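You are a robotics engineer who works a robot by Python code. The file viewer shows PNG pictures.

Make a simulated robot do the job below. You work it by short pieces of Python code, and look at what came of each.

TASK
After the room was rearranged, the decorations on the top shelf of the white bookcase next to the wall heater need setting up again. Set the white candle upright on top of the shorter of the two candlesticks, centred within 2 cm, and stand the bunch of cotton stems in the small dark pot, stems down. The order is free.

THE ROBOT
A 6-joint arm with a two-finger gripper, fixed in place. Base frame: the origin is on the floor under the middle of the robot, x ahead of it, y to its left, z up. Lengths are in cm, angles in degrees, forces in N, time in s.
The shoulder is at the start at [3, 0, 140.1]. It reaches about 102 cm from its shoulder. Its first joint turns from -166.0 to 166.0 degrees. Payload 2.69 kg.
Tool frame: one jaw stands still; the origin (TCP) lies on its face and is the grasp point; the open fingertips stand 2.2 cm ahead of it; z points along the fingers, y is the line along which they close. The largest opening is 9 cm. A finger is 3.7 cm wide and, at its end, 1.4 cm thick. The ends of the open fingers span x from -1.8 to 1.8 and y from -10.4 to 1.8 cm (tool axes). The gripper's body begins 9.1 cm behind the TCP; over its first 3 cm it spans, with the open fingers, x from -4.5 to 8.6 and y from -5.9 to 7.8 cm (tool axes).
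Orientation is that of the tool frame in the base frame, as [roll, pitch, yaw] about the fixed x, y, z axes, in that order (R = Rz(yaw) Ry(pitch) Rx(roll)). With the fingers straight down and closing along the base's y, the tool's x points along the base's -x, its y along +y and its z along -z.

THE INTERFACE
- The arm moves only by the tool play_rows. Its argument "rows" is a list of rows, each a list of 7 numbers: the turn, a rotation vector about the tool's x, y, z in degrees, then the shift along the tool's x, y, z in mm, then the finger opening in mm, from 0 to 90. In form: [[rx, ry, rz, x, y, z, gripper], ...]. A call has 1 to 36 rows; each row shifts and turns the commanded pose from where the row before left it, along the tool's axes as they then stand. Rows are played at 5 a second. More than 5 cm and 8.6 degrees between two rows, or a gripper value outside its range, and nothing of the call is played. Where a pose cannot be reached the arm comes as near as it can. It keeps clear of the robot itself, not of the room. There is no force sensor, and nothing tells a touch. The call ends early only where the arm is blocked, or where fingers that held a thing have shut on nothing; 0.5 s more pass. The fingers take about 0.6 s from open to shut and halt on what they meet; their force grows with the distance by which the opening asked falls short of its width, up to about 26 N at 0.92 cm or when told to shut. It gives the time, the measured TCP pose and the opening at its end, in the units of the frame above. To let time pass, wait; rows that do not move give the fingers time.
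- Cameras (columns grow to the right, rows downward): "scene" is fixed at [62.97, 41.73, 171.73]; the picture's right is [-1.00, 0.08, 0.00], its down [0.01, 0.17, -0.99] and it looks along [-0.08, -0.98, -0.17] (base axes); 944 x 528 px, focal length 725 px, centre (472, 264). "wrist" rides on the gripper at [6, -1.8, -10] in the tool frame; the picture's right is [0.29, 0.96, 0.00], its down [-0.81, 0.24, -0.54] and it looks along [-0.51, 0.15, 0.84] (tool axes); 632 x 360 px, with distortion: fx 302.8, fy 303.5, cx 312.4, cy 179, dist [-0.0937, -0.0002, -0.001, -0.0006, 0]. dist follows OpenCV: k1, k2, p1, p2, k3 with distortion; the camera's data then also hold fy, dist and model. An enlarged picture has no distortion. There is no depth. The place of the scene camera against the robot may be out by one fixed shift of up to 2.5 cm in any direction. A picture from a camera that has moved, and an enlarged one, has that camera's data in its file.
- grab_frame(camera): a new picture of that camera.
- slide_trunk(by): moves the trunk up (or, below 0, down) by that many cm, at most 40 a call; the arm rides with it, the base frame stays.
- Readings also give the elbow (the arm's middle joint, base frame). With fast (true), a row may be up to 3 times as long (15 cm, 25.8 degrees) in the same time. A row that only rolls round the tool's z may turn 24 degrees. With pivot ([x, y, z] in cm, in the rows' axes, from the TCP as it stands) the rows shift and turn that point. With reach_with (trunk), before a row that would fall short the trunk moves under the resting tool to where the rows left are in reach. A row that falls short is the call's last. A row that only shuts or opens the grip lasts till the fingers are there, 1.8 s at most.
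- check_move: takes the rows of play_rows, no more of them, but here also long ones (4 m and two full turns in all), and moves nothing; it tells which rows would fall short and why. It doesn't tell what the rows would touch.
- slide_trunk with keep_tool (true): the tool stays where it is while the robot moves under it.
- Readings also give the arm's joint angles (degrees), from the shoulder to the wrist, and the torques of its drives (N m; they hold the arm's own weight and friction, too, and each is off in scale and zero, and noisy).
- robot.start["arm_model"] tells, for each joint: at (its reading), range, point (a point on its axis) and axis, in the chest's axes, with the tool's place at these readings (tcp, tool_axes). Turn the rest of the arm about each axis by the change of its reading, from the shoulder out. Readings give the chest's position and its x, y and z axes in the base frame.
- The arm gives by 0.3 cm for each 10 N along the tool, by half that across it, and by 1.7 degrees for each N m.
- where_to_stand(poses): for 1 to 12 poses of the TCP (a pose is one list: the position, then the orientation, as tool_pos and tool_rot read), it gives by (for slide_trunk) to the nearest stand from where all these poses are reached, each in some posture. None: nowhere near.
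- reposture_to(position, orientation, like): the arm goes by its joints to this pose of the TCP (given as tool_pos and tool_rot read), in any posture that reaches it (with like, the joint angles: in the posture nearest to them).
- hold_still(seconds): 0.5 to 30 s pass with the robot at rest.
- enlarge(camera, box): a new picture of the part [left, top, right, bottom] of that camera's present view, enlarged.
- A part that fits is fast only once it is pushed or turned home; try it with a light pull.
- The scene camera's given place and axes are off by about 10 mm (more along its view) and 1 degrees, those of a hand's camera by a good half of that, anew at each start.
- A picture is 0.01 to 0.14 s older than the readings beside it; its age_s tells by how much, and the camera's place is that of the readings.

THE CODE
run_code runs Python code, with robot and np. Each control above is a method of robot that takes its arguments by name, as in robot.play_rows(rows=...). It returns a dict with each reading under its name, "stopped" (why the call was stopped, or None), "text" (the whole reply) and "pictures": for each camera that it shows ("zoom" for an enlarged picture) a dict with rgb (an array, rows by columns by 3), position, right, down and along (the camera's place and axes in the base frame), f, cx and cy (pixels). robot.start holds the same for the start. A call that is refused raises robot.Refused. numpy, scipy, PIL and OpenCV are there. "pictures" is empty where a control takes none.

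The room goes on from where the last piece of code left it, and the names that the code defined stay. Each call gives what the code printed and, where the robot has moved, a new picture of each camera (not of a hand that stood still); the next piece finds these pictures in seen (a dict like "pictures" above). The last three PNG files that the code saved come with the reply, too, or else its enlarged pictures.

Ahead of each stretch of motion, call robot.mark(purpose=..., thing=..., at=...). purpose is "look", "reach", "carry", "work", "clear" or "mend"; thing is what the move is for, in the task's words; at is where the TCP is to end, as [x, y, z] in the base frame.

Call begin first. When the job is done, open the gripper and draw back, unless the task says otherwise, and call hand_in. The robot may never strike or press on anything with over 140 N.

Request:
begin()

```text
The code runs in /workdir/runs/start0.
clock: 0.0
tool_pos: [32.69, -30.42, 166.81]
tool_rot: [179.9, 0.0, -180.0]
finger_gap: 8.99
joint angles: [45.6, 2.9, 0.0, 77.2, 0.0, 99.9, -45.6]
joint torques: [0.65, -12.8, -0.58, -9.78, -0.01, 0.07, -0.02]
elbow: [7.12, -4.12, 180.24]
trunk travel left (down, up): [-46.9, 7.1]
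chest position: [0.25, -0.07, 140.06]
chest axes: [[1.0, 0.0, -0.0015], [0.0, 1.0, 0.0012], [0.0015, -0.0012, 1.0]]
at 0 s; pictures: scene, wrist
```

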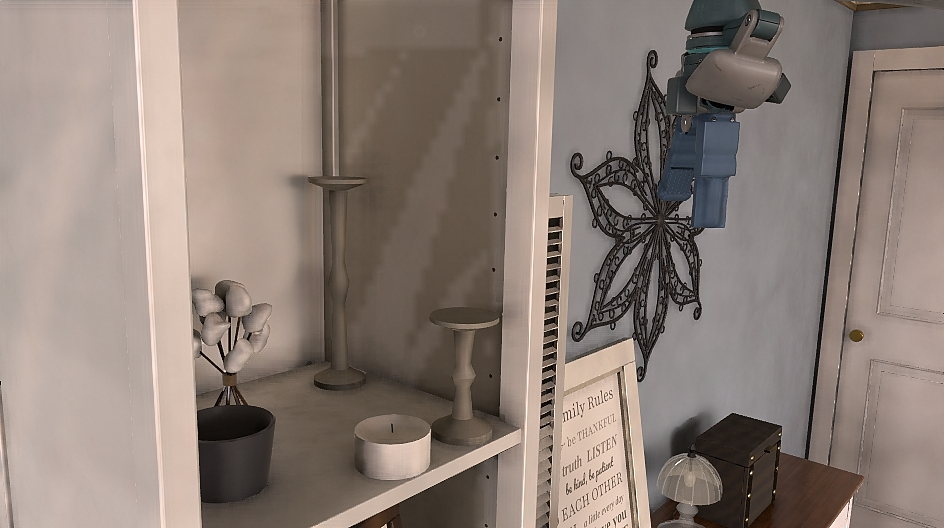

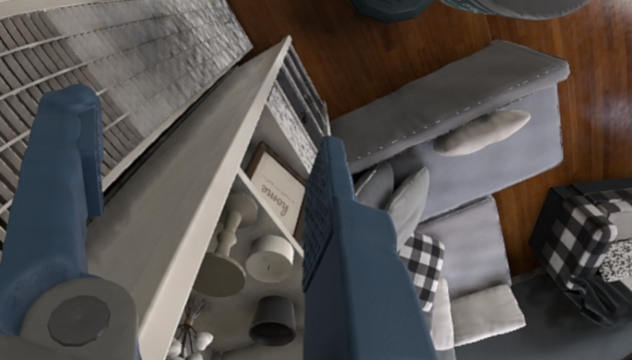

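```python
import json
from PIL import Image
s=robot.start
for k,v in s.items():
    if k!='pictures': print(k,v)
for c,p in s['pictures'].items():
    print(c,{k:v for k,v in p.items() if k!='rgb'})
Image.fromarray(s['pictures']['scene']['rgb']).save('s0.png')
Image.fromarray(s['pictures']['wrist']['rgb']).save('w0.png')
z1=robot.enlarge(camera='scene',box=[160,250,400,520])
z2=robot.enlarge(camera='scene',box=[330,280,570,500])
z3=robot.enlarge(camera='wrist',box=[140,180,340,360])
for i,z in enumerate([z1,z2,z3]):
    p=z['pictures']['zoom']; print({k:v for k,v in p.items() if k!='rgb'},p['rgb'].shape)
    Image.fromarray(p['rgb']).save(f'z{i+1}.png')
```

```text
stopped None
text clock: 0.0
tool_pos: [32.69, -30.42, 166.81]
tool_rot: [179.9, 0.0, -180.0]
finger_gap: 8.99
joint angles: [45.6, 2.9, 0.0, 77.2, 0.0, 99.9, -45.6]
joint torques: [0.65, -12.8, -0.58, -9.78, -0.01, 0.07, -0.02]
elbow: [7.12, -4.12, 180.24]
trunk travel left (down, up): [-46.9, 7.1]
chest position: [0.25, -0.07, 140.06]
chest axes: [[1.0, 0.0, -0.0015], [0.0, 1.0, 0.0012], [0.0015, -0.0012, 1.0]]
clock 0.0
tool_pos [32.69, -30.42, 166.81]
tool_rot [179.9, 0.0, -180.0]
finger_gap 8.99
joint angles [45.6, 2.9, 0.0, 77.2, 0.0, 99.9, -45.6]
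joint torques [0.65, -12.8, -0.58, -9.78, -0.01, 0.07, -0.02]
elbow [7.12, -4.12, 180.24]
trunk travel left (down, up) [-46.9, 7.1]
chest position [0.25, -0.07, 140.06]
chest axes [[1.0, 0.0, -0.0015], [0.0, 1.0, 0.0012], [0.0015, -0.0012, 1.0]]
arm_model {'at': [45.6, 2.88, 0.0, 77.2, 0.01, 99.89, -45.59], 'range': [[-164.0, 164.0], [-84.0, 118.0], [0.0, 0.0], [2.0, 147.0], [-164.0, 164.0], [-115.0, 115.0], [-172.0, 172.0]], 'point': [[2.81, 0.15, -17.24], [2.79, 0.17, 0.07], [3.2, -0.25, 12.23], [6.91, -4.06, 40.39], [14.69, -12.0, 46.37], [32.23, -29.91, 50.81], [32.24, -29.92, 43.81]], 'axis': [[0.0015, -0.0012, -1.0], [0.7144, 0.6997, 0.0002], [0.0, 0.0, 0.0], [0.7144, 0.6997, 0.0002], [0.689, -0.7035, 0.1741], [0.7144, 0.6997, 0.0004], [0.002, -0.0014, -1.0]], 'slides': [False, False, False, False, False, False, False], 'tcp': [32.27, -29.94, 27.01], 'tool_axes': [[-1.0, 0.0, -0.002], [0.0, 1.0, -0.0014], [0.002, -0.0014, -1.0]]}
scene {'position': array([ 62.97,  41.73, 171.73]), 'right': array([-0.9965,  0.0833,  0.    ]), 'down': array([ 0.0139,  0.1663, -0.986 ]), 'along': array([-0.0821, -0.9826, -0.1668]), 'f': 725.3, 'cx': 472.0, 'cy': 264.0, 'age_s': 0.09}
wrist {'position': array([ 26.76, -32.24, 176.69]), 'right': array([-0.2885,  0.9575,  0.0013]), 'down': array([0.8083, 0.2429, 0.5363]), 'along': array([ 0.5132,  0.1558, -0.844 ]), 'f': 302.8, 'cx': 312.4, 'cy': 179.0, 'fy': 303.5, 'dist': array([-0.0937, -0.0002, -0.001 , -0.0006,  0.    ]), 'model': 'radial', 'age_s': 0.081}
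{'position': array([ 62.97,  41.73, 171.73]), 'right': array([-0.9965,  0.0833,  0.    ]), 'down': array([ 0.0139,  0.1663, -0.986 ]), 'along': array([-0.0821, -0.9826, -0.1668]), 'f': 1418.4, 'cx': 847.5, 'cy': 27.4, 'age_s': 0.09} (528, 944, 3)
{'position': array([ 62.97,  41.73, 171.73]), 'right': array([-0.9965,  0.0833,  0.    ]), 'down': array([ 0.0139,  0.1663, -0.986 ]), 'along': array([-0.0821, -0.9826, -0.1668]), 'f': 1740.8, 'cx': 524.8, 'cy': -38.4, 'age_s': 0.09} (528, 944, 3)
{'position': array([ 26.76, -32.24, 176.69]), 'right': array([-0.2885,  0.9575,  0.0013]), 'down': array([0.8083, 0.2429, 0.5363]), 'along': array([ 0.5132,  0.1558, -0.844 ]), 'f': 556.3, 'cx': 460.5, 'cy': -1.9, 'age_s': 0.081} (357, 632, 3)
at 0 s; pictures: z1.png, z2.png, z3.png
```

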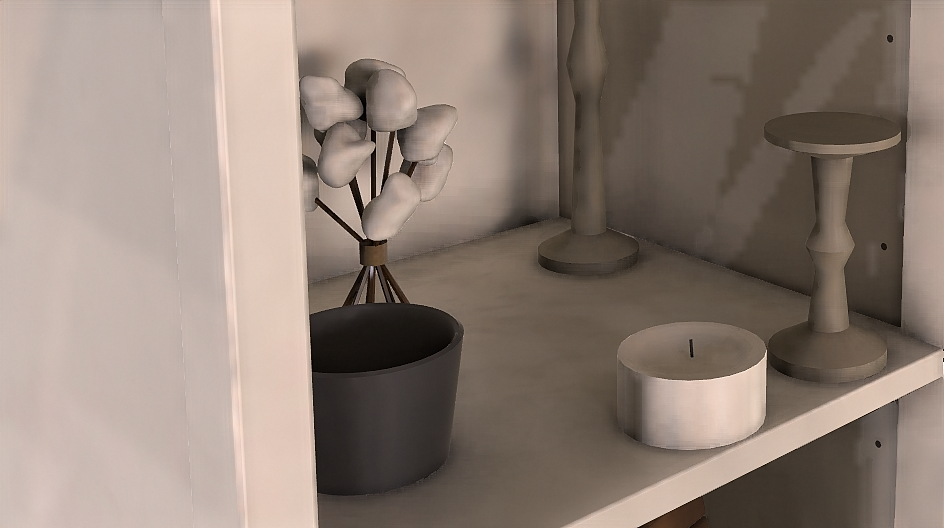

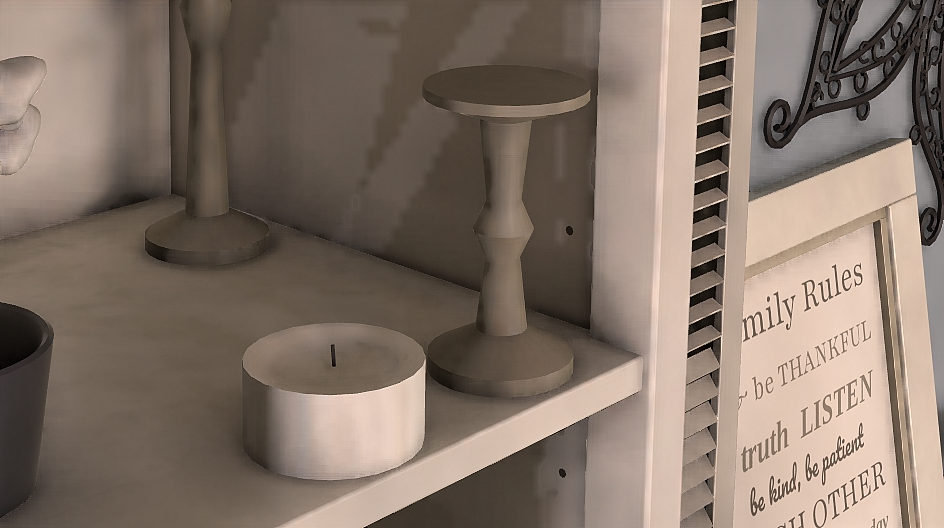

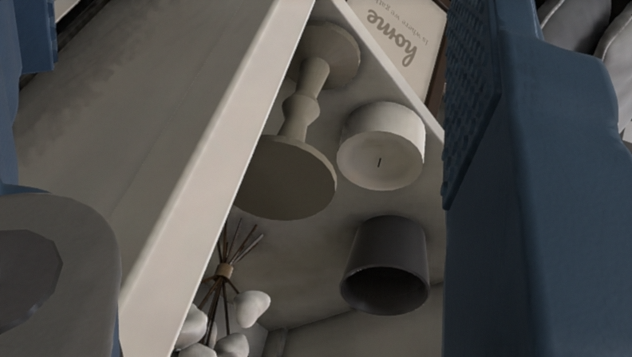

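```python
import cv2
from scipy.spatial.transform import Rotation as Rot
def ray(p,u,v):
    if 'dist' in p and p.get('dist') is not None:
        K=np.array([[p['f'],0,p['cx']],[0,p.get('fy',p['f']),p['cy']],[0,0,1]])
        x,y=cv2.undistortPoints(np.array([[[u,v]]],float),K,np.array(p['dist'])).ravel()
    else:
        x=(u-p['cx'])/p['f']; y=(v-p['cy'])/p.get('fy',p['f'])
    d=x*np.array(p['right'])+y*np.array(p['down'])+np.array(p['along'])
    return np.array(p['position'],float), d/np.linalg.norm(d)
def tri(*rs):
    A=np.zeros((3,3));b=np.zeros(3)
    for o,d in rs:
        M=np.eye(3)-np.outer(d,d);A+=M;b+=M@o
    X=np.linalg.solve(A,b)
    return X,[round(float(np.linalg.norm(np.cross(X-o,d))),2) for o,d in rs]
def proj(p,X):
    X=np.atleast_2d(X)-p['position']
    x=X@p['right'];y=X@p['down'];z=X@p['along']
    x=x/z;y=y/z
    if p.get('dist') is not None:
        k1,k2,p1,p2,k3=p['dist'];r2=x*x+y*y
        f=1+k1*r2+k2*r2**2+k3*r2**3
        x,y=x*f+2*p1*x*y+p2*(r2+2*x*x), y*f+p1*(r2+2*y*y)+2*p2*x*y
    return np.stack([p['f']*x+p['cx'],p.get('fy',p['f'])*y+p['cy']],1)
def onz(p,u,v,z):
    o,d=ray(p,u,v);return o+d*(z-o[2])/d[2]
def zoom(cam,box,name):
    p=robot.enlarge(camera=cam,box=box)['pictures']['zoom']
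    Image.fromarray(p['rgb']).save(name); return p
def up(p,name,k=2):
    im=Image.fromarray(p['rgb']); im.resize((im.width*k,im.height*k),Image.LANCZOS).save(name)
Z1=z1['pictures']['zoom'];Z2=z2['pictures']['zoom'];Z3=z3['pictures']['zoom']
S0=s['pictures']['scene'];W0=s['pictures']['wrist']
print('wick base',tri(ray(Z2,334,366),ray(Z3,380,159)))
print('wick top',tri(ray(Z2,333,345),ray(Z3,379,166)))
print('stick top',tri(ray(Z2,506,86),ray(Z3,282,180)))
print('pot rim',tri(ray(Z1,371,337),ray(Z3,385,290)))
print('tie',tri(ray(Z1,373,252),ray(Z3,225,271)))
Wa=zoom('wrist',[190,225,310,295],'wa.png')
Wb=zoom('wrist',[150,290,270,360],'wb.png')
Wc=zoom('wrist',[215,290,335,360],'wc.png')
```

```text
wick base (array([ 65.26491636, -27.92702551, 142.89752795]), [0.12, 0.12])
wick top (array([ 65.2488988 , -27.94404942, 143.76799701]), [0.06, 0.06])
stick top (array([ 57.44451051, -34.77536038, 153.06688357]), [0.02, 0.02])
pot rim (array([ 80.16443115, -23.86872606, 145.96540703]), [0.05, 0.05])
tie (array([ 83.77462679, -39.4710405 , 144.85002055]), [0.25, 0.25])
at 0 s; pictures: wa.png, wb.png, wc.png
```

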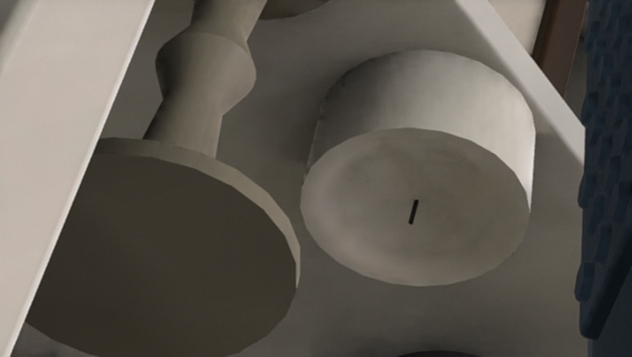

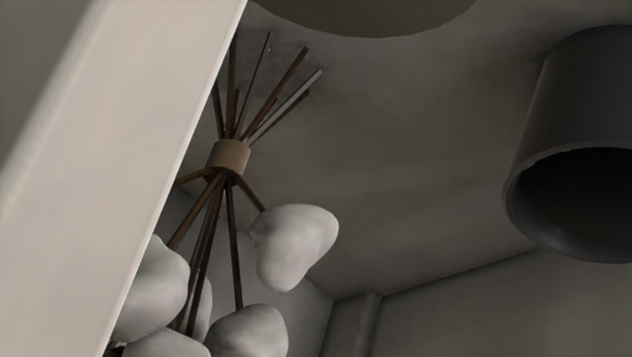

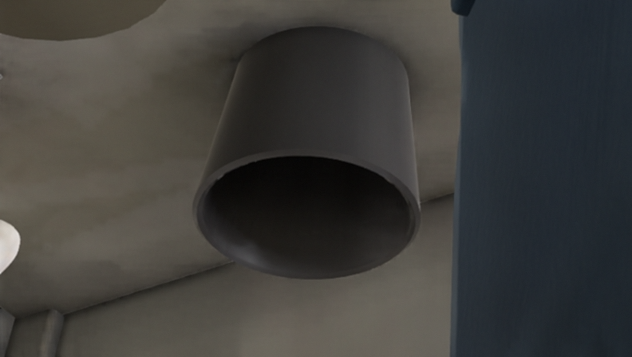

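```python
def pose(r):
    return np.array(r['tool_pos'],float), Rot.from_euler('xyz',r['tool_rot'],degrees=True).as_matrix()
P0,R0=pose(s)
G=zoom('scene',[620,100,790,240],'g.png')
from PIL import ImageDraw
im=Image.fromarray(G['rgb']);d=ImageDraw.Draw(im)
for x in(-1.8,1.8):
  for y in (-10.4,-9,0,1.4):
    u,v=proj(G,P0+R0@np.array([x,y,2.2]))[0]; d.ellipse([u-2,v-2,u+2,v+2],fill='red'); print(x,y,u,v)
im.save('g.png')
G2=zoom('scene',[560,0,860,240],'g2.png')
up(W0,'w0.png',2)
```

```text
-1.8 -10.4 288.31086160057845 389.5120425779703
-1.8 -9 303.6284153680428 393.2975310476545
-1.8 0 415.6244827822132 420.97556817306156
-1.8 1.4 435.48425262088386 425.88359270988775
1.8 -10.4 401.4326586754782 388.6972389249279
1.8 -9 418.55893340318966 392.45591918597006
1.8 0 543.7198461632563 419.9248147703712
1.8 1.4 565.903098754731 424.7933430969882
at 0 s; pictures: g.png, g2.png, w0.png
```

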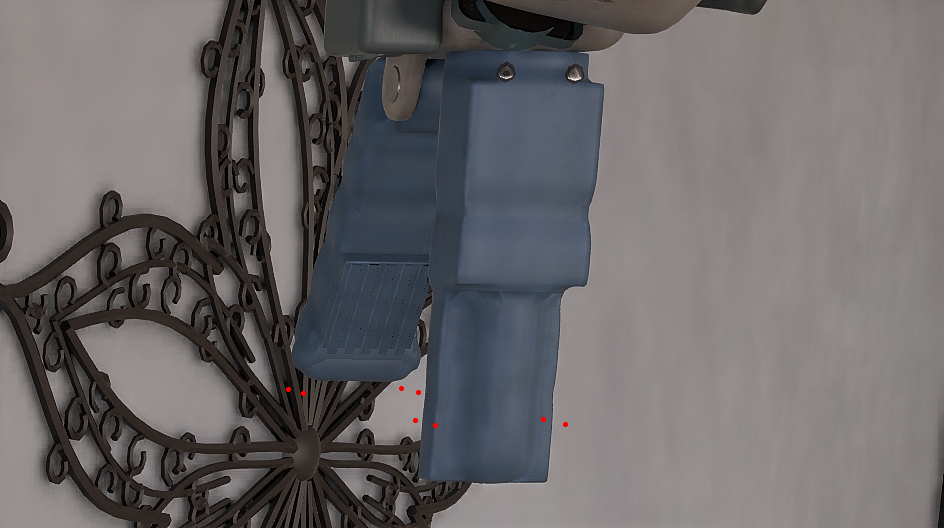

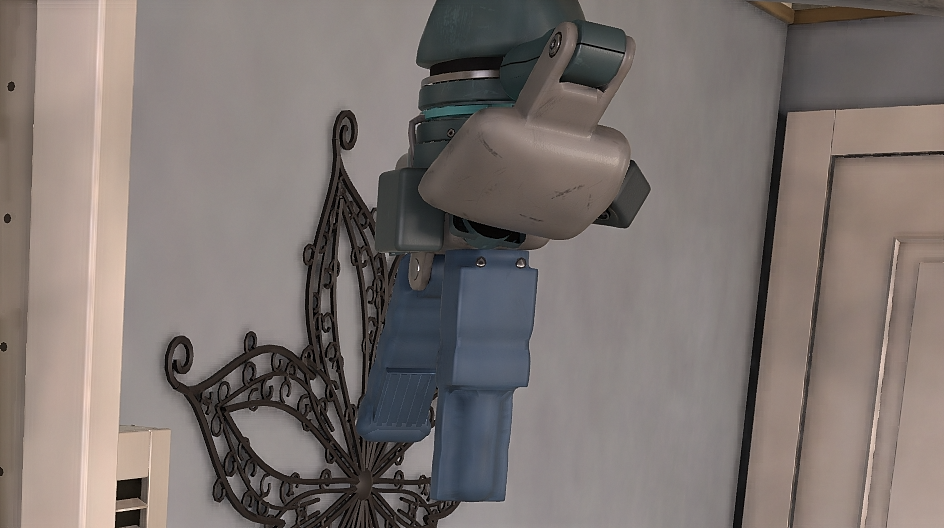

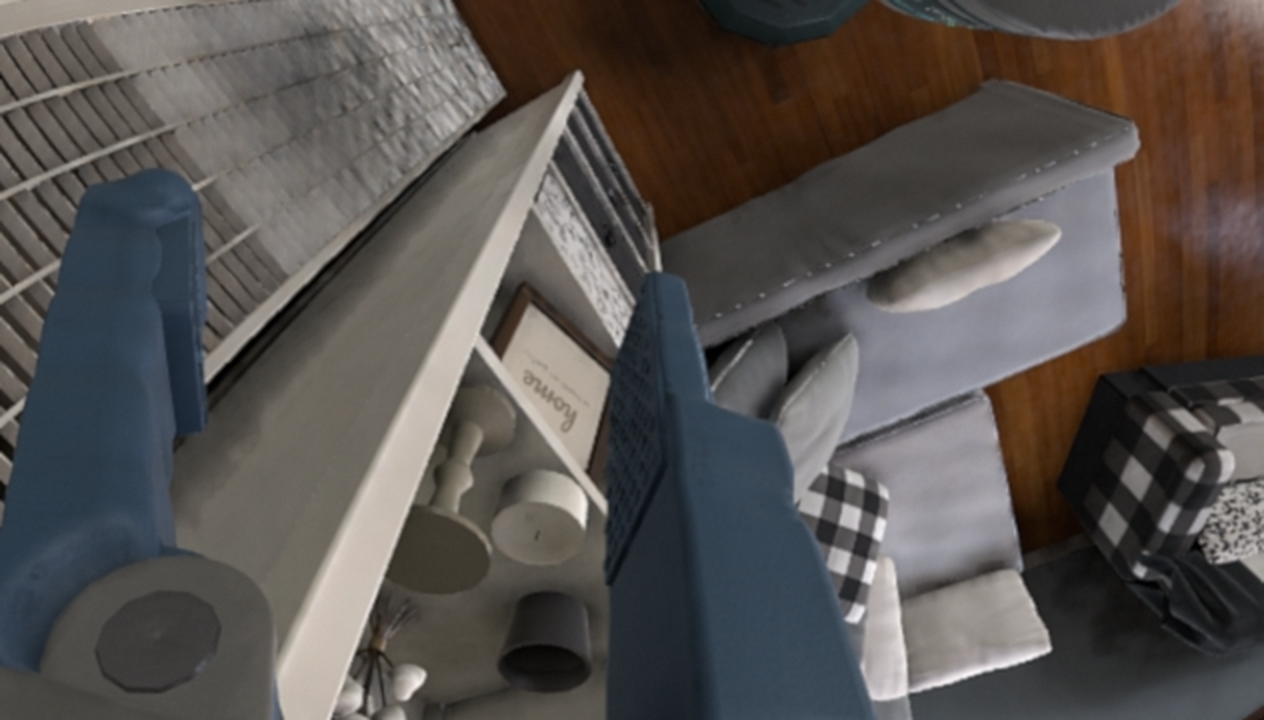

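```python
G3=zoom('wrist',[220,100,440,300],'g3.png')
im=Image.fromarray(G3['rgb']).resize((1264,714),Image.LANCZOS);d=ImageDraw.Draw(im)
for x in(-1.8,1.8):
  for y in (0,1.4):
   for z in (2.2,0):
    u,v=proj(G3,P0+R0@np.array([x,y,z]))[0]*2; d.ellipse([u-2,v-2,u+2,v+2],fill='red' if z else 'yellow'); print(x,y,z,u,v)
im.save('g3.png')
G4=zoom('wrist',[0,60,200,260],'g4.png')
im=Image.fromarray(G4['rgb']).resize((1264,714),Image.LANCZOS);d=ImageDraw.Draw(im)
for x in(-1.8,1.8):
  for y in (-9,-10.4):
   for z in (2.2,0):
    u,v=proj(G4,P0+R0@np.array([x,y,z]))[0]*2; d.ellipse([u-2,v-2,u+2,v+2],fill='red' if z else 'yellow'); print(x,y,z,u,v)
im.save('g4.png')
G5=zoom('scene',[640,150,760,235],'g5.png')
```

```text
-1.8 0 2.2 530.0487508610823 295.2774764333212
-1.8 0 0 524.6173856204375 396.0192882502236
-1.8 1.4 2.2 626.7056139770186 319.52749372904503
-1.8 1.4 0 635.3857900835815 422.0869694636831
1.8 0 2.2 611.3892649433865 54.71808253339876
1.8 0 0 619.0885710875804 131.19100144556867
1.8 1.4 2.2 720.6093893475436 86.51981092050553
1.8 1.4 0 746.6700963138087 166.87541186613953
-1.8 -9 2.2 678.4294840511808 286.9787261394101
-1.8 -9 0 572.0018800364749 360.54776374157444
-1.8 -10.4 2.2 571.749204191599 260.21395695168576
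-1.8 -10.4 0 445.18907974922945 330.7042748180345
1.8 -9 2.2 657.8334263030215 25.557247500356027
1.8 -9 0 526.2923960634478 61.74273655500201
1.8 -10.4 2.2 532.8212923220532 -10.842655462985022
1.8 -10.4 0 372.75632178256365 18.79886768929282
at 0 s; pictures: g3.png, g4.png, g5.png
```

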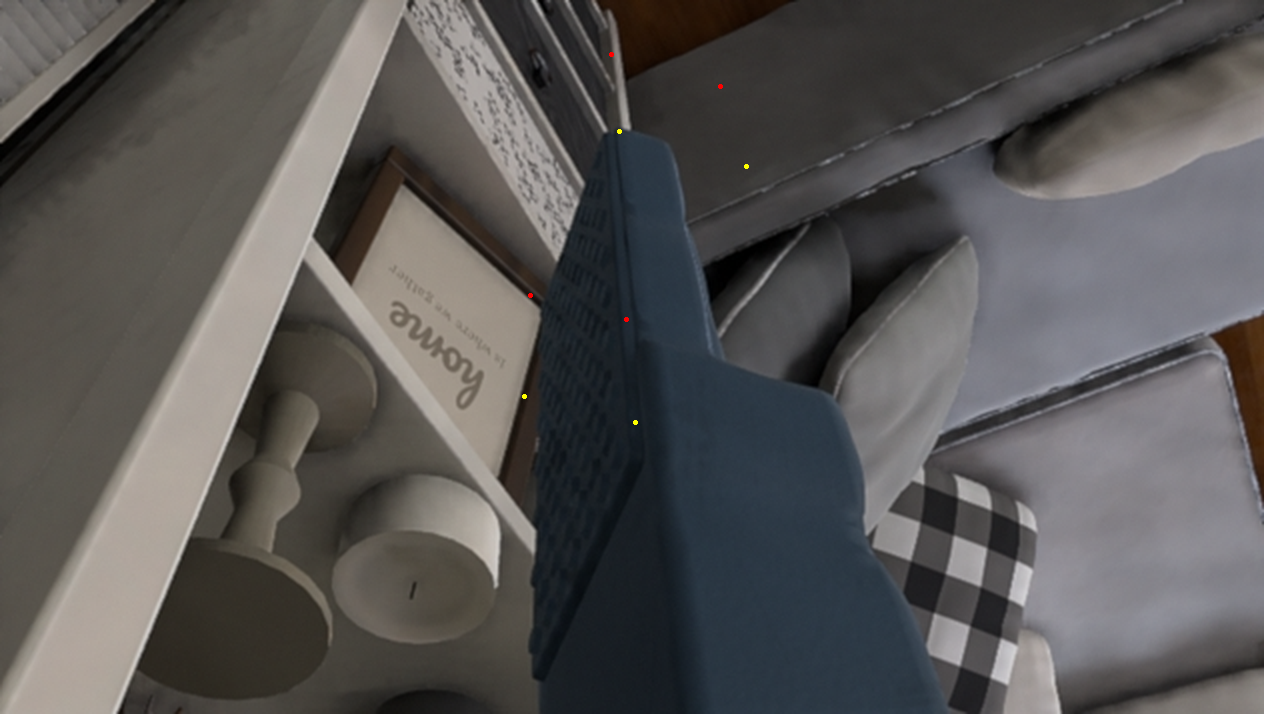

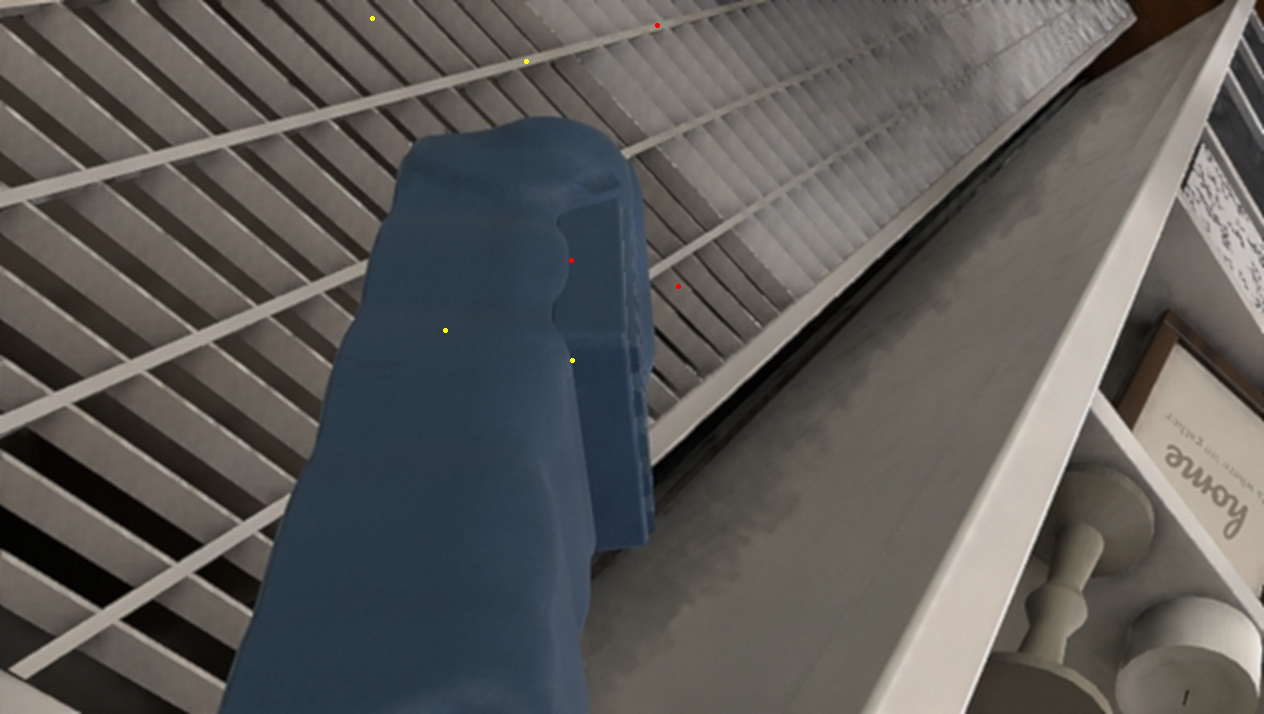

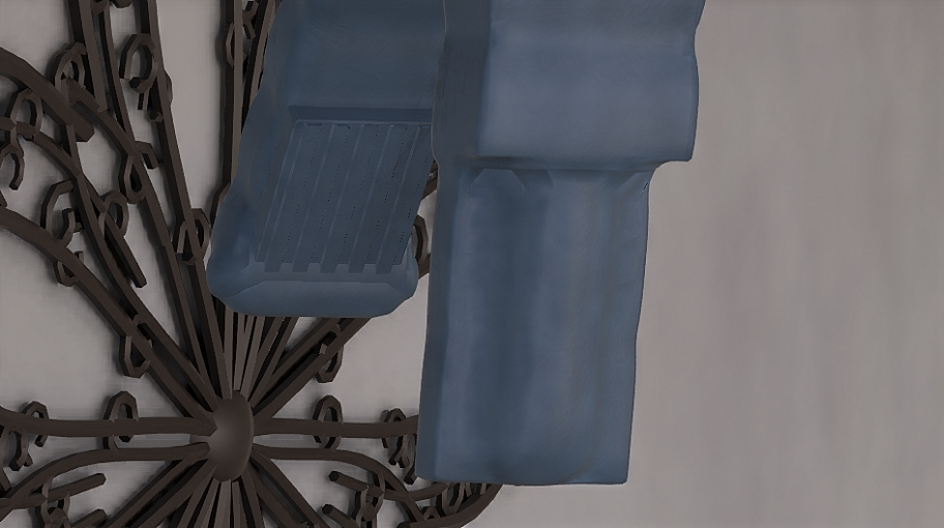

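```python
np.set_printoptions(precision=2,suppress=True)
# shelf front corner at side frame
print('corner',tri(ray(Z2,641,356),ray(G3,313/2,238/2)))
def circ(p,pts,z):
    X=np.array([onz(p,u,v,z)[:2] for u,v in pts])
    A=np.c_[2*X,np.ones(len(X))];b=(X**2).sum(1);c=np.linalg.lstsq(A,b,rcond=None)[0]
    return c[:2],np.sqrt(c[2]+c[0]**2+c[1]**2)
for z in (142.5,143,143.5,144):
    print('candle top',z,circ(Z2,[(242,360),(335,322),(426,358),(335,394)],z),circ(Wa,[(301,200),(410,128),(528,213),(420,286)],z))
for z in (138.5,139,139.5,140):
    print('candle bot',z,circ(Z2,[(244,448),(280,473),(335,480),(390,470),(423,446)],z),circ(Wa,[(324,100),(370,60),(430,49),(490,65),(531,110)],z))
for z in (152.5,153,153.5):
    print('stick top',z,circ(Z2,[(423,86),(506,65),(591,87),(506,106)],z),circ(Wa,[(100,153),(200,168),(280,230),(295,280),(250,347),(30,325)],z))
for z in (145.5,146,146.5):
    print('pot',z,circ(Z1,[(311,313),(385,302),(463,330),(420,360),(340,373)],z),circ(Wc,[(193,212),(305,149),(421,215),(310,279)],z))
zs=139.3
for n,p,uv in [('corner',Z2,(641,356)),('edge',Z2,(305,527)),('edge2',S0,(312,527)),('frame in',Z2,(590,331)),('back corner',Z2,(172,195)),('side',Z2,(450,284)),('side',Z2,(280,224)),('back',Z2,(0,240)),('back',Z1,(310,283)),('tall',Z2,(208,245)),('short',Z2,(500,372))]:
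    print(n,onz(p,*uv,zs))
for n,p,uv in [('edge',G3,(313/2,238/2)),('edge',G3,(533/2,528/2)),('far side',Wc,(455,196)),('far side',Wc,(65,314)),('far corner',Wb,(335,300)),('back',Wb,(182,190))]:
    print(n,onz(p,*uv,zs))
a=zoom('scene',[180,265,300,420],'a.png')
b=zoom('scene',[100,0,600,280],'b.png')
```

```text
corner (array([ 50.76, -35.98, 139.31]), [0.21, 0.21])
candle top 142.5 (array([ 65.21, -29.72]), np.float64(3.962727137926083)) (array([ 66.31, -27.84]), np.float64(3.8600214926021184))
candle top 143 (array([ 65.17, -28.5 ]), np.float64(3.894941863585394)) (array([ 65.73, -27.9 ]), np.float64(3.8035719241227217))
candle top 143.5 (array([ 65.13, -27.28]), np.float64(3.82715658924633)) (array([ 65.15, -27.97]), np.float64(3.747122355644086))
candle top 144 (array([ 65.09, -26.06]), np.float64(3.759371314906559)) (array([ 64.57, -28.03]), np.float64(3.6906727871644893))
candle bot 138.5 (array([ 65.23, -30.24]), np.float64(3.9509593000622676)) (array([ 66.56, -27.76]), np.float64(3.877906841744867))
candle bot 139 (array([ 65.2 , -29.16]), np.float64(3.891510619650963)) (array([ 66.04, -27.82]), np.float64(3.82713560789103))
candle bot 139.5 (array([ 65.16, -28.08]), np.float64(3.8320619392409068)) (array([ 65.52, -27.88]), np.float64(3.7763643740362225))
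candle bot 140 (array([ 65.13, -27.  ]), np.float64(3.7726132588307726)) (array([ 65.  , -27.94]), np.float64(3.725593140182098))
stick top 152.5 (array([ 57.19, -37.32]), np.float64(3.9863446285595807)) (array([ 58.61, -35.26]), np.float64(3.9135057649123475))
stick top 153 (array([ 57.34, -35.26]), np.float64(3.882695522252624)) (array([ 57.96, -35.2 ]), np.float64(3.8326147817596627))
stick top 153.5 (array([ 57.49, -33.21]), np.float64(3.7790464159460027)) (array([ 57.3 , -35.14]), np.float64(3.7517237986081313))
pot 145.5 (array([ 80.89, -25.44]), np.float64(4.628481875926641)) (array([ 81.08, -23.72]), np.float64(4.5639536740876965))
pot 146 (array([ 80.55, -24.16]), np.float64(4.540253094456893)) (array([ 80.21, -23.86]), np.float64(4.49078994093372))
pot 146.5 (array([ 80.21, -22.88]), np.float64(4.452024312985861)) (array([ 79.34, -24.  ]), np.float64(4.417626207780679))
corner [ 50.88 -36.34 139.3 ]
edge [ 66.18 -20.8  139.3 ]
edge2 [ 71.8  -16.45 139.3 ]
frame in [ 52.92 -39.7  139.3 ]
back corner [ 76.17 -64.26 139.3 ]
side [ 59.56 -46.94 139.3 ]
side [ 69.15 -57.92 139.3 ]
back [ 85.01 -56.32 139.3 ]
back [ 91.03 -50.92 139.3 ]
tall [ 73.03 -54.44 139.3 ]
short [ 57.72 -35.   139.3 ]
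edge [ 50.54 -35.9  139.3 ]
edge [ 63.93 -22.72 139.3 ]
far side [ 88.18 -15.76 139.3 ]
far side [104.06 -31.96 139.3 ]
far corner [105.16 -34.31 139.3 ]
back [ 96.73 -42.79 139.3 ]
at 0 s; pictures: a.png, b.png
```

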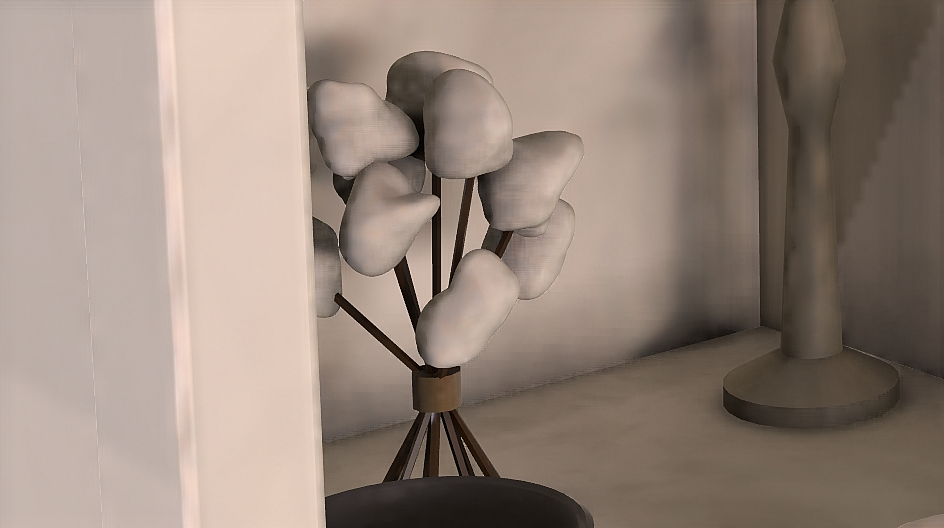

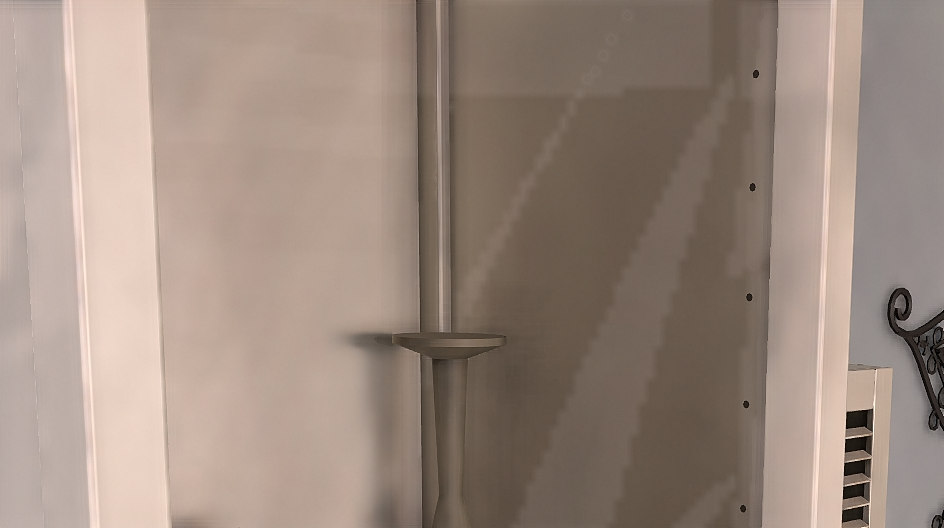

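```python
from scipy.optimize import least_squares
from scipy.spatial.transform import Slerp
AM=s['arm_model']
def fk(q,r=None):
    r=r or s
    C=np.array(r['chest position']);CA=np.array(r['chest axes']).T
    R=np.eye(3);t=np.zeros(3);pts=[]
    for i in range(7):
        p=np.array(AM['point'][i]);ax=np.array(AM['axis'][i]);pts.append(C+CA@(R@p+t))
        if np.linalg.norm(ax)<.1: continue
        Ri=Rot.from_rotvec(ax/np.linalg.norm(ax)*np.radians(q[i]-AM['at'][i])).as_matrix()
        t=t+R@(p-Ri@p);R=R@Ri
    return C+CA@(R@np.array(AM['tcp'])+t), CA@R@np.array(AM['tool_axes']).T, np.array(pts)
def ik(P,R,q0,r=None):
    idx=[0,1,3,4,5,6]
    def f(x):
        q=np.zeros(7);q[idx]=x;p,Rr,_=fk(q,r)
        return np.r_[p-P,30*Rot.from_matrix(R.T@Rr).as_rotvec()]
    o=least_squares(f,np.array(q0)[idx]);q=np.zeros(7);q[idx]=o.x;return q,np.linalg.norm(o.fun)
def Rtool(az,pitch,roll=0):
    a,p=np.radians([az,pitch])
    z=np.array([np.cos(a)*np.cos(p),np.sin(a)*np.cos(p),-np.sin(p)])
    x=np.array([np.cos(a)*np.sin(p),np.sin(a)*np.sin(p),np.cos(p)])
    return np.c_[x,np.cross(z,x),z]@Rot.from_euler('z',roll,degrees=True).as_matrix()
O=np.array([50.6,-36]);ea=np.array([1,1])/2**.5;ed=np.array([1,-1])/2**.5
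def ad(X):
    X=np.atleast_2d(X);return np.c_[(X[:,:2]-O)@ea,(X[:,:2]-O)@ed,X[:,2]]
def bez(C,t):
    C=[np.array(c,float) for c in C]
    while len(C)>1: C=[(1-t)*a+t*b for a,b in zip(C[:-1],C[1:])]
    return C[0]
def slerp(Ra,Rb,t): return Ra@Rot.from_rotvec(Rot.from_matrix(Ra.T@Rb).as_rotvec()*t).as_matrix()
def torows(P,R,poses):
    rows=[]
    for p,r,g in poses:
        rows.append([float(v) for v in np.r_[np.degrees(Rot.from_matrix(R.T@r).as_rotvec()),10*R.T@(p-P),g]]);P,R=p,r
    return rows
Rc=Rtool(-90,0)
N=18
path=[]
for i in range(1,N+1):
    t=i/N
    path.append((bez([P0,(38,-16,164),(52,-5,153),(59,-13,147)],t),slerp(R0,Rc,t),90))
q=s['joint angles']
for p,r,g in path:
    q,e=ik(p,r,q);pts=fk(q)[2]
    print(p,q.round(0),round(e,2),'jaw',ad(p+r@[0,-10.4,2])[0].round(0),'z',r[:,2])
    cam=dict(W0);Rcam=r@R0.T
    cam.update(position=p+Rcam@(W0['position']-P0),right=Rcam@W0['right'],down=Rcam@W0['down'],along=Rcam@W0['along'])
    print('      ',proj(cam,np.array([[65.3,-27.9,143],[57.6,-35,153],[80.3,-23.9,146],[83.8,-39.5,152]])).round(0).tolist())
print(robot.check_move(rows=torows(P0,R0,path))['text'])
```

```text
[ 33.65 -28.05 166.27] [ 40.   2.   0.  80.  -5.  99. -44.] 0.0 jaw [-13. -10. 165.] z [-0.06 -0.07 -1.  ]
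       [[248.0, 277.0], [185.0, 278.0], [245.0, 352.0], [141.0, 369.0]]
[ 34.76 -25.76 165.59] [ 33.   1.   0.  82. -11.  98. -42.] 0.0 jaw [-11. -10. 165.] z [-0.12 -0.14 -0.98]
       [[224.0, 285.0], [153.0, 275.0], [215.0, 367.0], [103.0, 373.0]]
[ 36.   -23.57 164.78] [ 26.   1.   0.  84. -16.  98. -40.] 0.0 jaw [ -8. -10. 165.] z [-0.18 -0.22 -0.96]
       [[200.0, 289.0], [122.0, 264.0], [183.0, 378.0], [64.0, 370.0]]
[ 37.35 -21.48 163.87] [ 20.   1.   0.  86. -21.  98. -38.] 0.0 jaw [ -5. -11. 164.] z [-0.22 -0.29 -0.93]
       [[176.0, 288.0], [92.0, 245.0], [148.0, 385.0], [26.0, 358.0]]
[ 38.79 -19.53 162.86] [ 14.   3.   0.  88. -25.  99. -36.] 0.0 jaw [ -1. -11. 164.] z [-0.26 -0.37 -0.89]
       [[153.0, 282.0], [67.0, 219.0], [112.0, 385.0], [-7.0, 339.0]]
[ 40.32 -17.72 161.76] [  9.   5.   0.  89. -30. 100. -35.] 0.0 jaw [  2. -10. 163.] z [-0.29 -0.45 -0.84]
       [[131.0, 271.0], [49.0, 185.0], [77.0, 379.0], [-35.0, 311.0]]
[ 41.9  -16.06 160.59] [  5.   7.   0.  90. -34. 100. -34.] 0.0 jaw [  5. -10. 162.] z [-0.32 -0.52 -0.79]
       [[113.0, 255.0], [39.0, 148.0], [43.0, 365.0], [-53.0, 276.0]]
[ 43.54 -14.59 159.37] [  1.  10.   0.  90. -38. 101. -33.] 0.0 jaw [  8. -10. 161.] z [-0.33 -0.6  -0.73]
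       [[100.0, 236.0], [40.0, 108.0], [12.0, 345.0], [-64.0, 237.0]]
[ 45.21 -13.3  158.1 ] [ -3.  13.   0.  91. -41. 102. -33.] 0.0 jaw [ 11. -10. 160.] z [-0.33 -0.67 -0.67]
       [[92.0, 213.0], [50.0, 69.0], [-13.0, 317.0], [-68.0, 197.0]]
[ 46.9  -12.22 156.8 ] [ -6.  16.   0.  91. -45. 102. -34.] 0.0 jaw [ 14.  -9. 159.] z [-0.33 -0.73 -0.6 ]
       [[91.0, 189.0], [71.0, 33.0], [-33.0, 285.0], [-67.0, 156.0]]
[ 48.58 -11.37 155.49] [ -8.  19.   0.  91. -49. 102. -35.] 0.0 jaw [ 16.  -8. 158.] z [-0.32 -0.79 -0.52]
       [[96.0, 166.0], [99.0, 5.0], [-46.0, 250.0], [-63.0, 116.0]]
[ 50.25 -10.76 154.18] [-10.  22.   0.  91. -53. 102. -36.] 0.0 jaw [ 19.  -8. 156.] z [-0.29 -0.84 -0.45]
       [[107.0, 144.0], [133.0, -17.0], [-52.0, 213.0], [-56.0, 77.0]]
[ 51.88 -10.4  152.87] [-11.  25.   0.  91. -57. 102. -38.] 0.0 jaw [ 21.  -7. 155.] z [-0.26 -0.89 -0.37]
       [[122.0, 126.0], [170.0, -30.0], [-52.0, 176.0], [-42.0, 40.0]]
[ 53.47 -10.31 151.6 ] [-12.  28.   0.  92. -62. 102. -39.] 0.0 jaw [ 23.  -6. 153.] z [-0.22 -0.93 -0.29]
       [[142.0, 112.0], [208.0, -35.0], [-46.0, 140.0], [-22.0, 8.0]]
[ 54.99 -10.51 150.36] [-12.  31.   0.  93. -67. 101. -41.] 0.0 jaw [ 25.  -5. 152.] z [-0.18 -0.96 -0.22]
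       [[163.0, 103.0], [245.0, -33.0], [-35.0, 107.0], [5.0, -18.0]]
[ 56.43 -11.02 149.17] [-12.  33.   0.  94. -71. 100. -43.] 0.0 jaw [ 26.  -4. 150.] z [-0.12 -0.98 -0.14]
       [[185.0, 99.0], [281.0, -25.0], [-19.0, 78.0], [35.0, -36.0]]
[ 57.77 -11.84 148.04] [-12.  35.   0.  96. -77.  99. -44.] 0.0 jaw [ 27.  -3. 149.] z [-0.06 -1.   -0.07]
       [[207.0, 100.0], [315.0, -12.0], [-1.0, 53.0], [68.0, -48.0]]
[ 59. -13. 147.] [-11.  37.   0.  98. -82.  98. -45.] 0.0 jaw [ 28.  -2. 147.] z [ 0. -1.  0.]
       [[228.0, 104.0], [345.0, 4.0], [18.0, 32.0], [100.0, -54.0]]
every row is in reach
at 0 s; pictures: scene, wrist
```

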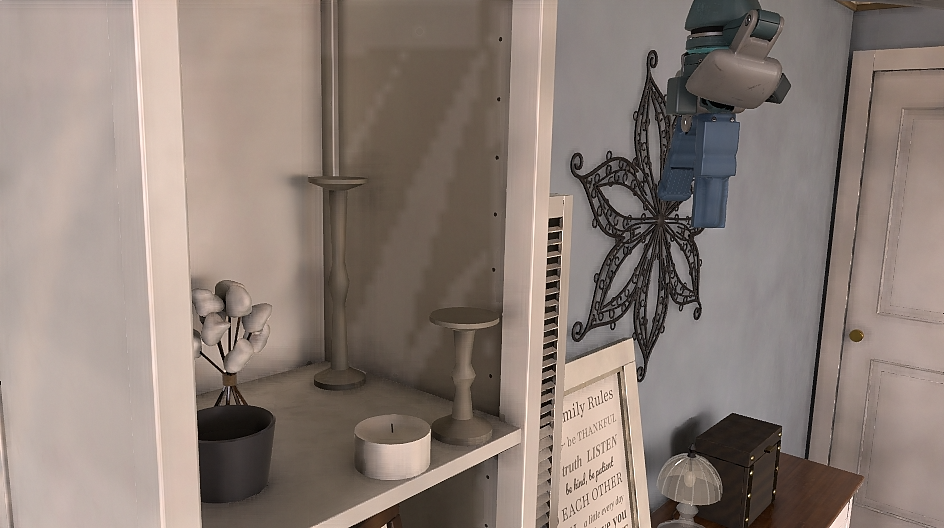

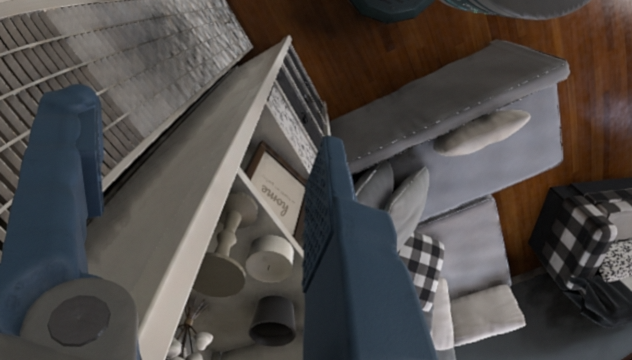

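```python
def prof(N,a=2,b=2):
    w=np.ones(N)
    for i in range(a): w[i]=min(w[i],(i+1)/(a+1))
    for i in range(b): w[-1-i]=min(w[-1-i],(i+1)/(b+1))
    return np.cumsum(w)/w.sum()
CMD=[P0.copy(),R0.copy()]
LOG=[]
def play(path,check=True):
    rows=torows(CMD[0],CMD[1],path)
    A=np.array(rows);print('max deg',np.linalg.norm(A[:,:3],axis=1).max().round(1),'max mm',np.linalg.norm(A[:,3:6],axis=1).max().round(1))
    if check:
        t=robot.check_move(rows=rows)['text']
        if 'every row is in reach' not in t: print(t); return None
    r=robot.play_rows(rows=rows)
    CMD[0],CMD[1]=path[-1][0].copy(),path[-1][1].copy()
    print(r['text']);P,R=pose(r);print('err',P-CMD[0],np.degrees(Rot.from_matrix(CMD[1].T@R).as_rotvec()))
    LOG.append(r);return r
path=[(bez([P0,(36,-20,165),(45,-10,161),(53,-11,154)],t),slerp(R0,Rc,t),90) for t in prof(17)]
print([ad(p+r@[0,-10.4,2])[0].round(0).tolist() for p,r,g in path])
robot.mark(purpose='reach',thing='white candle',at=[61.4,-27.6,141.9])
r1=play(path)
print(r1['pictures'].keys())
```

```text
[[-15.0, -9.0, 165.0], [-14.0, -10.0, 165.0], [-11.0, -10.0, 166.0], [-8.0, -10.0, 166.0], [-5.0, -10.0, 166.0], [-2.0, -10.0, 166.0], [1.0, -10.0, 165.0], [4.0, -10.0, 165.0], [7.0, -10.0, 164.0], [10.0, -10.0, 163.0], [13.0, -10.0, 162.0], [16.0, -9.0, 161.0], [19.0, -9.0, 159.0], [21.0, -9.0, 158.0], [23.0, -8.0, 156.0], [25.0, -7.0, 155.0], [25.0, -7.0, 154.0]]
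max deg 8.0 max mm 23.0
clock: 4.5
tool_pos: [52.89, -10.89, 154.15]
tool_rot: [6.0, -89.9, 83.8]
finger_gap: 8.99
joint angles: [-14.6, 24.1, 0.0, 106.3, -80.4, 101.3, -48.5]
joint torques: [0.15, -19.3, -0.29, -8.76, -1.15, 1.06, -0.04]
elbow: [22.44, 5.28, 175.6]
joints allow a turn about the tool's z of: [220.0, -120.0]
trunk travel left (down, up): [-46.9, 7.1]
chest position: [0.36, 0.05, 140.09]
chest axes: [[1.0, 0.0, -0.0027], [0.0, 1.0, -0.0004], [0.0027, 0.0004, 1.0]]
err [-0.11  0.11  0.15] [-0.2   0.1  -0.01]
dict_keys([])
at 5 s; pictures: scene, wrist
```

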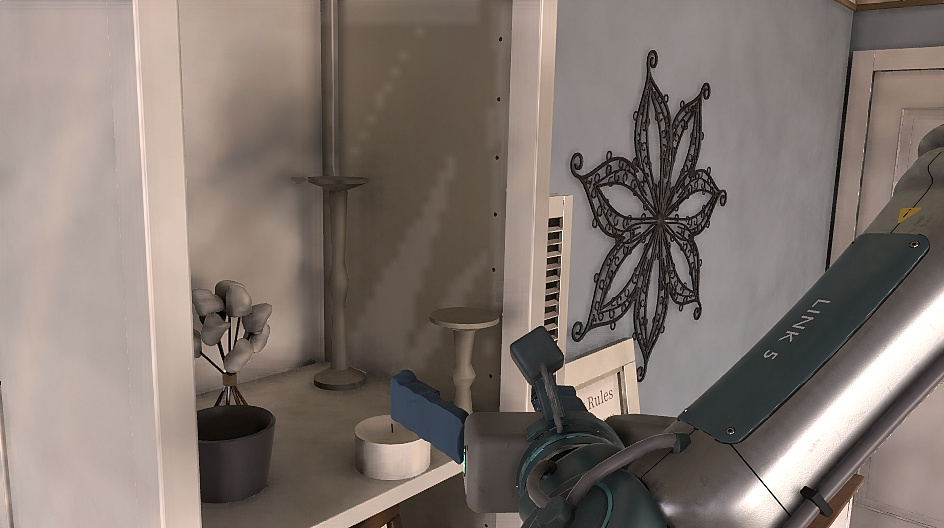

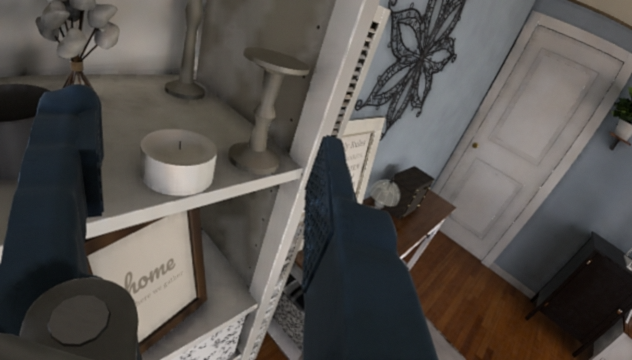

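```python
W1=seen['wrist'];S1=seen['scene']
A1=zoom('wrist',[115,120,255,200],'a.png');up(A1,'a.png')
B1=zoom('wrist',[170,35,370,195],'b.png');up(B1,'b.png')
C1=zoom('wrist',[0,0,170,96],'c.png');up(C1,'c.png')
```

```text
at 5 s; pictures: a.png, b.png, c.png
```

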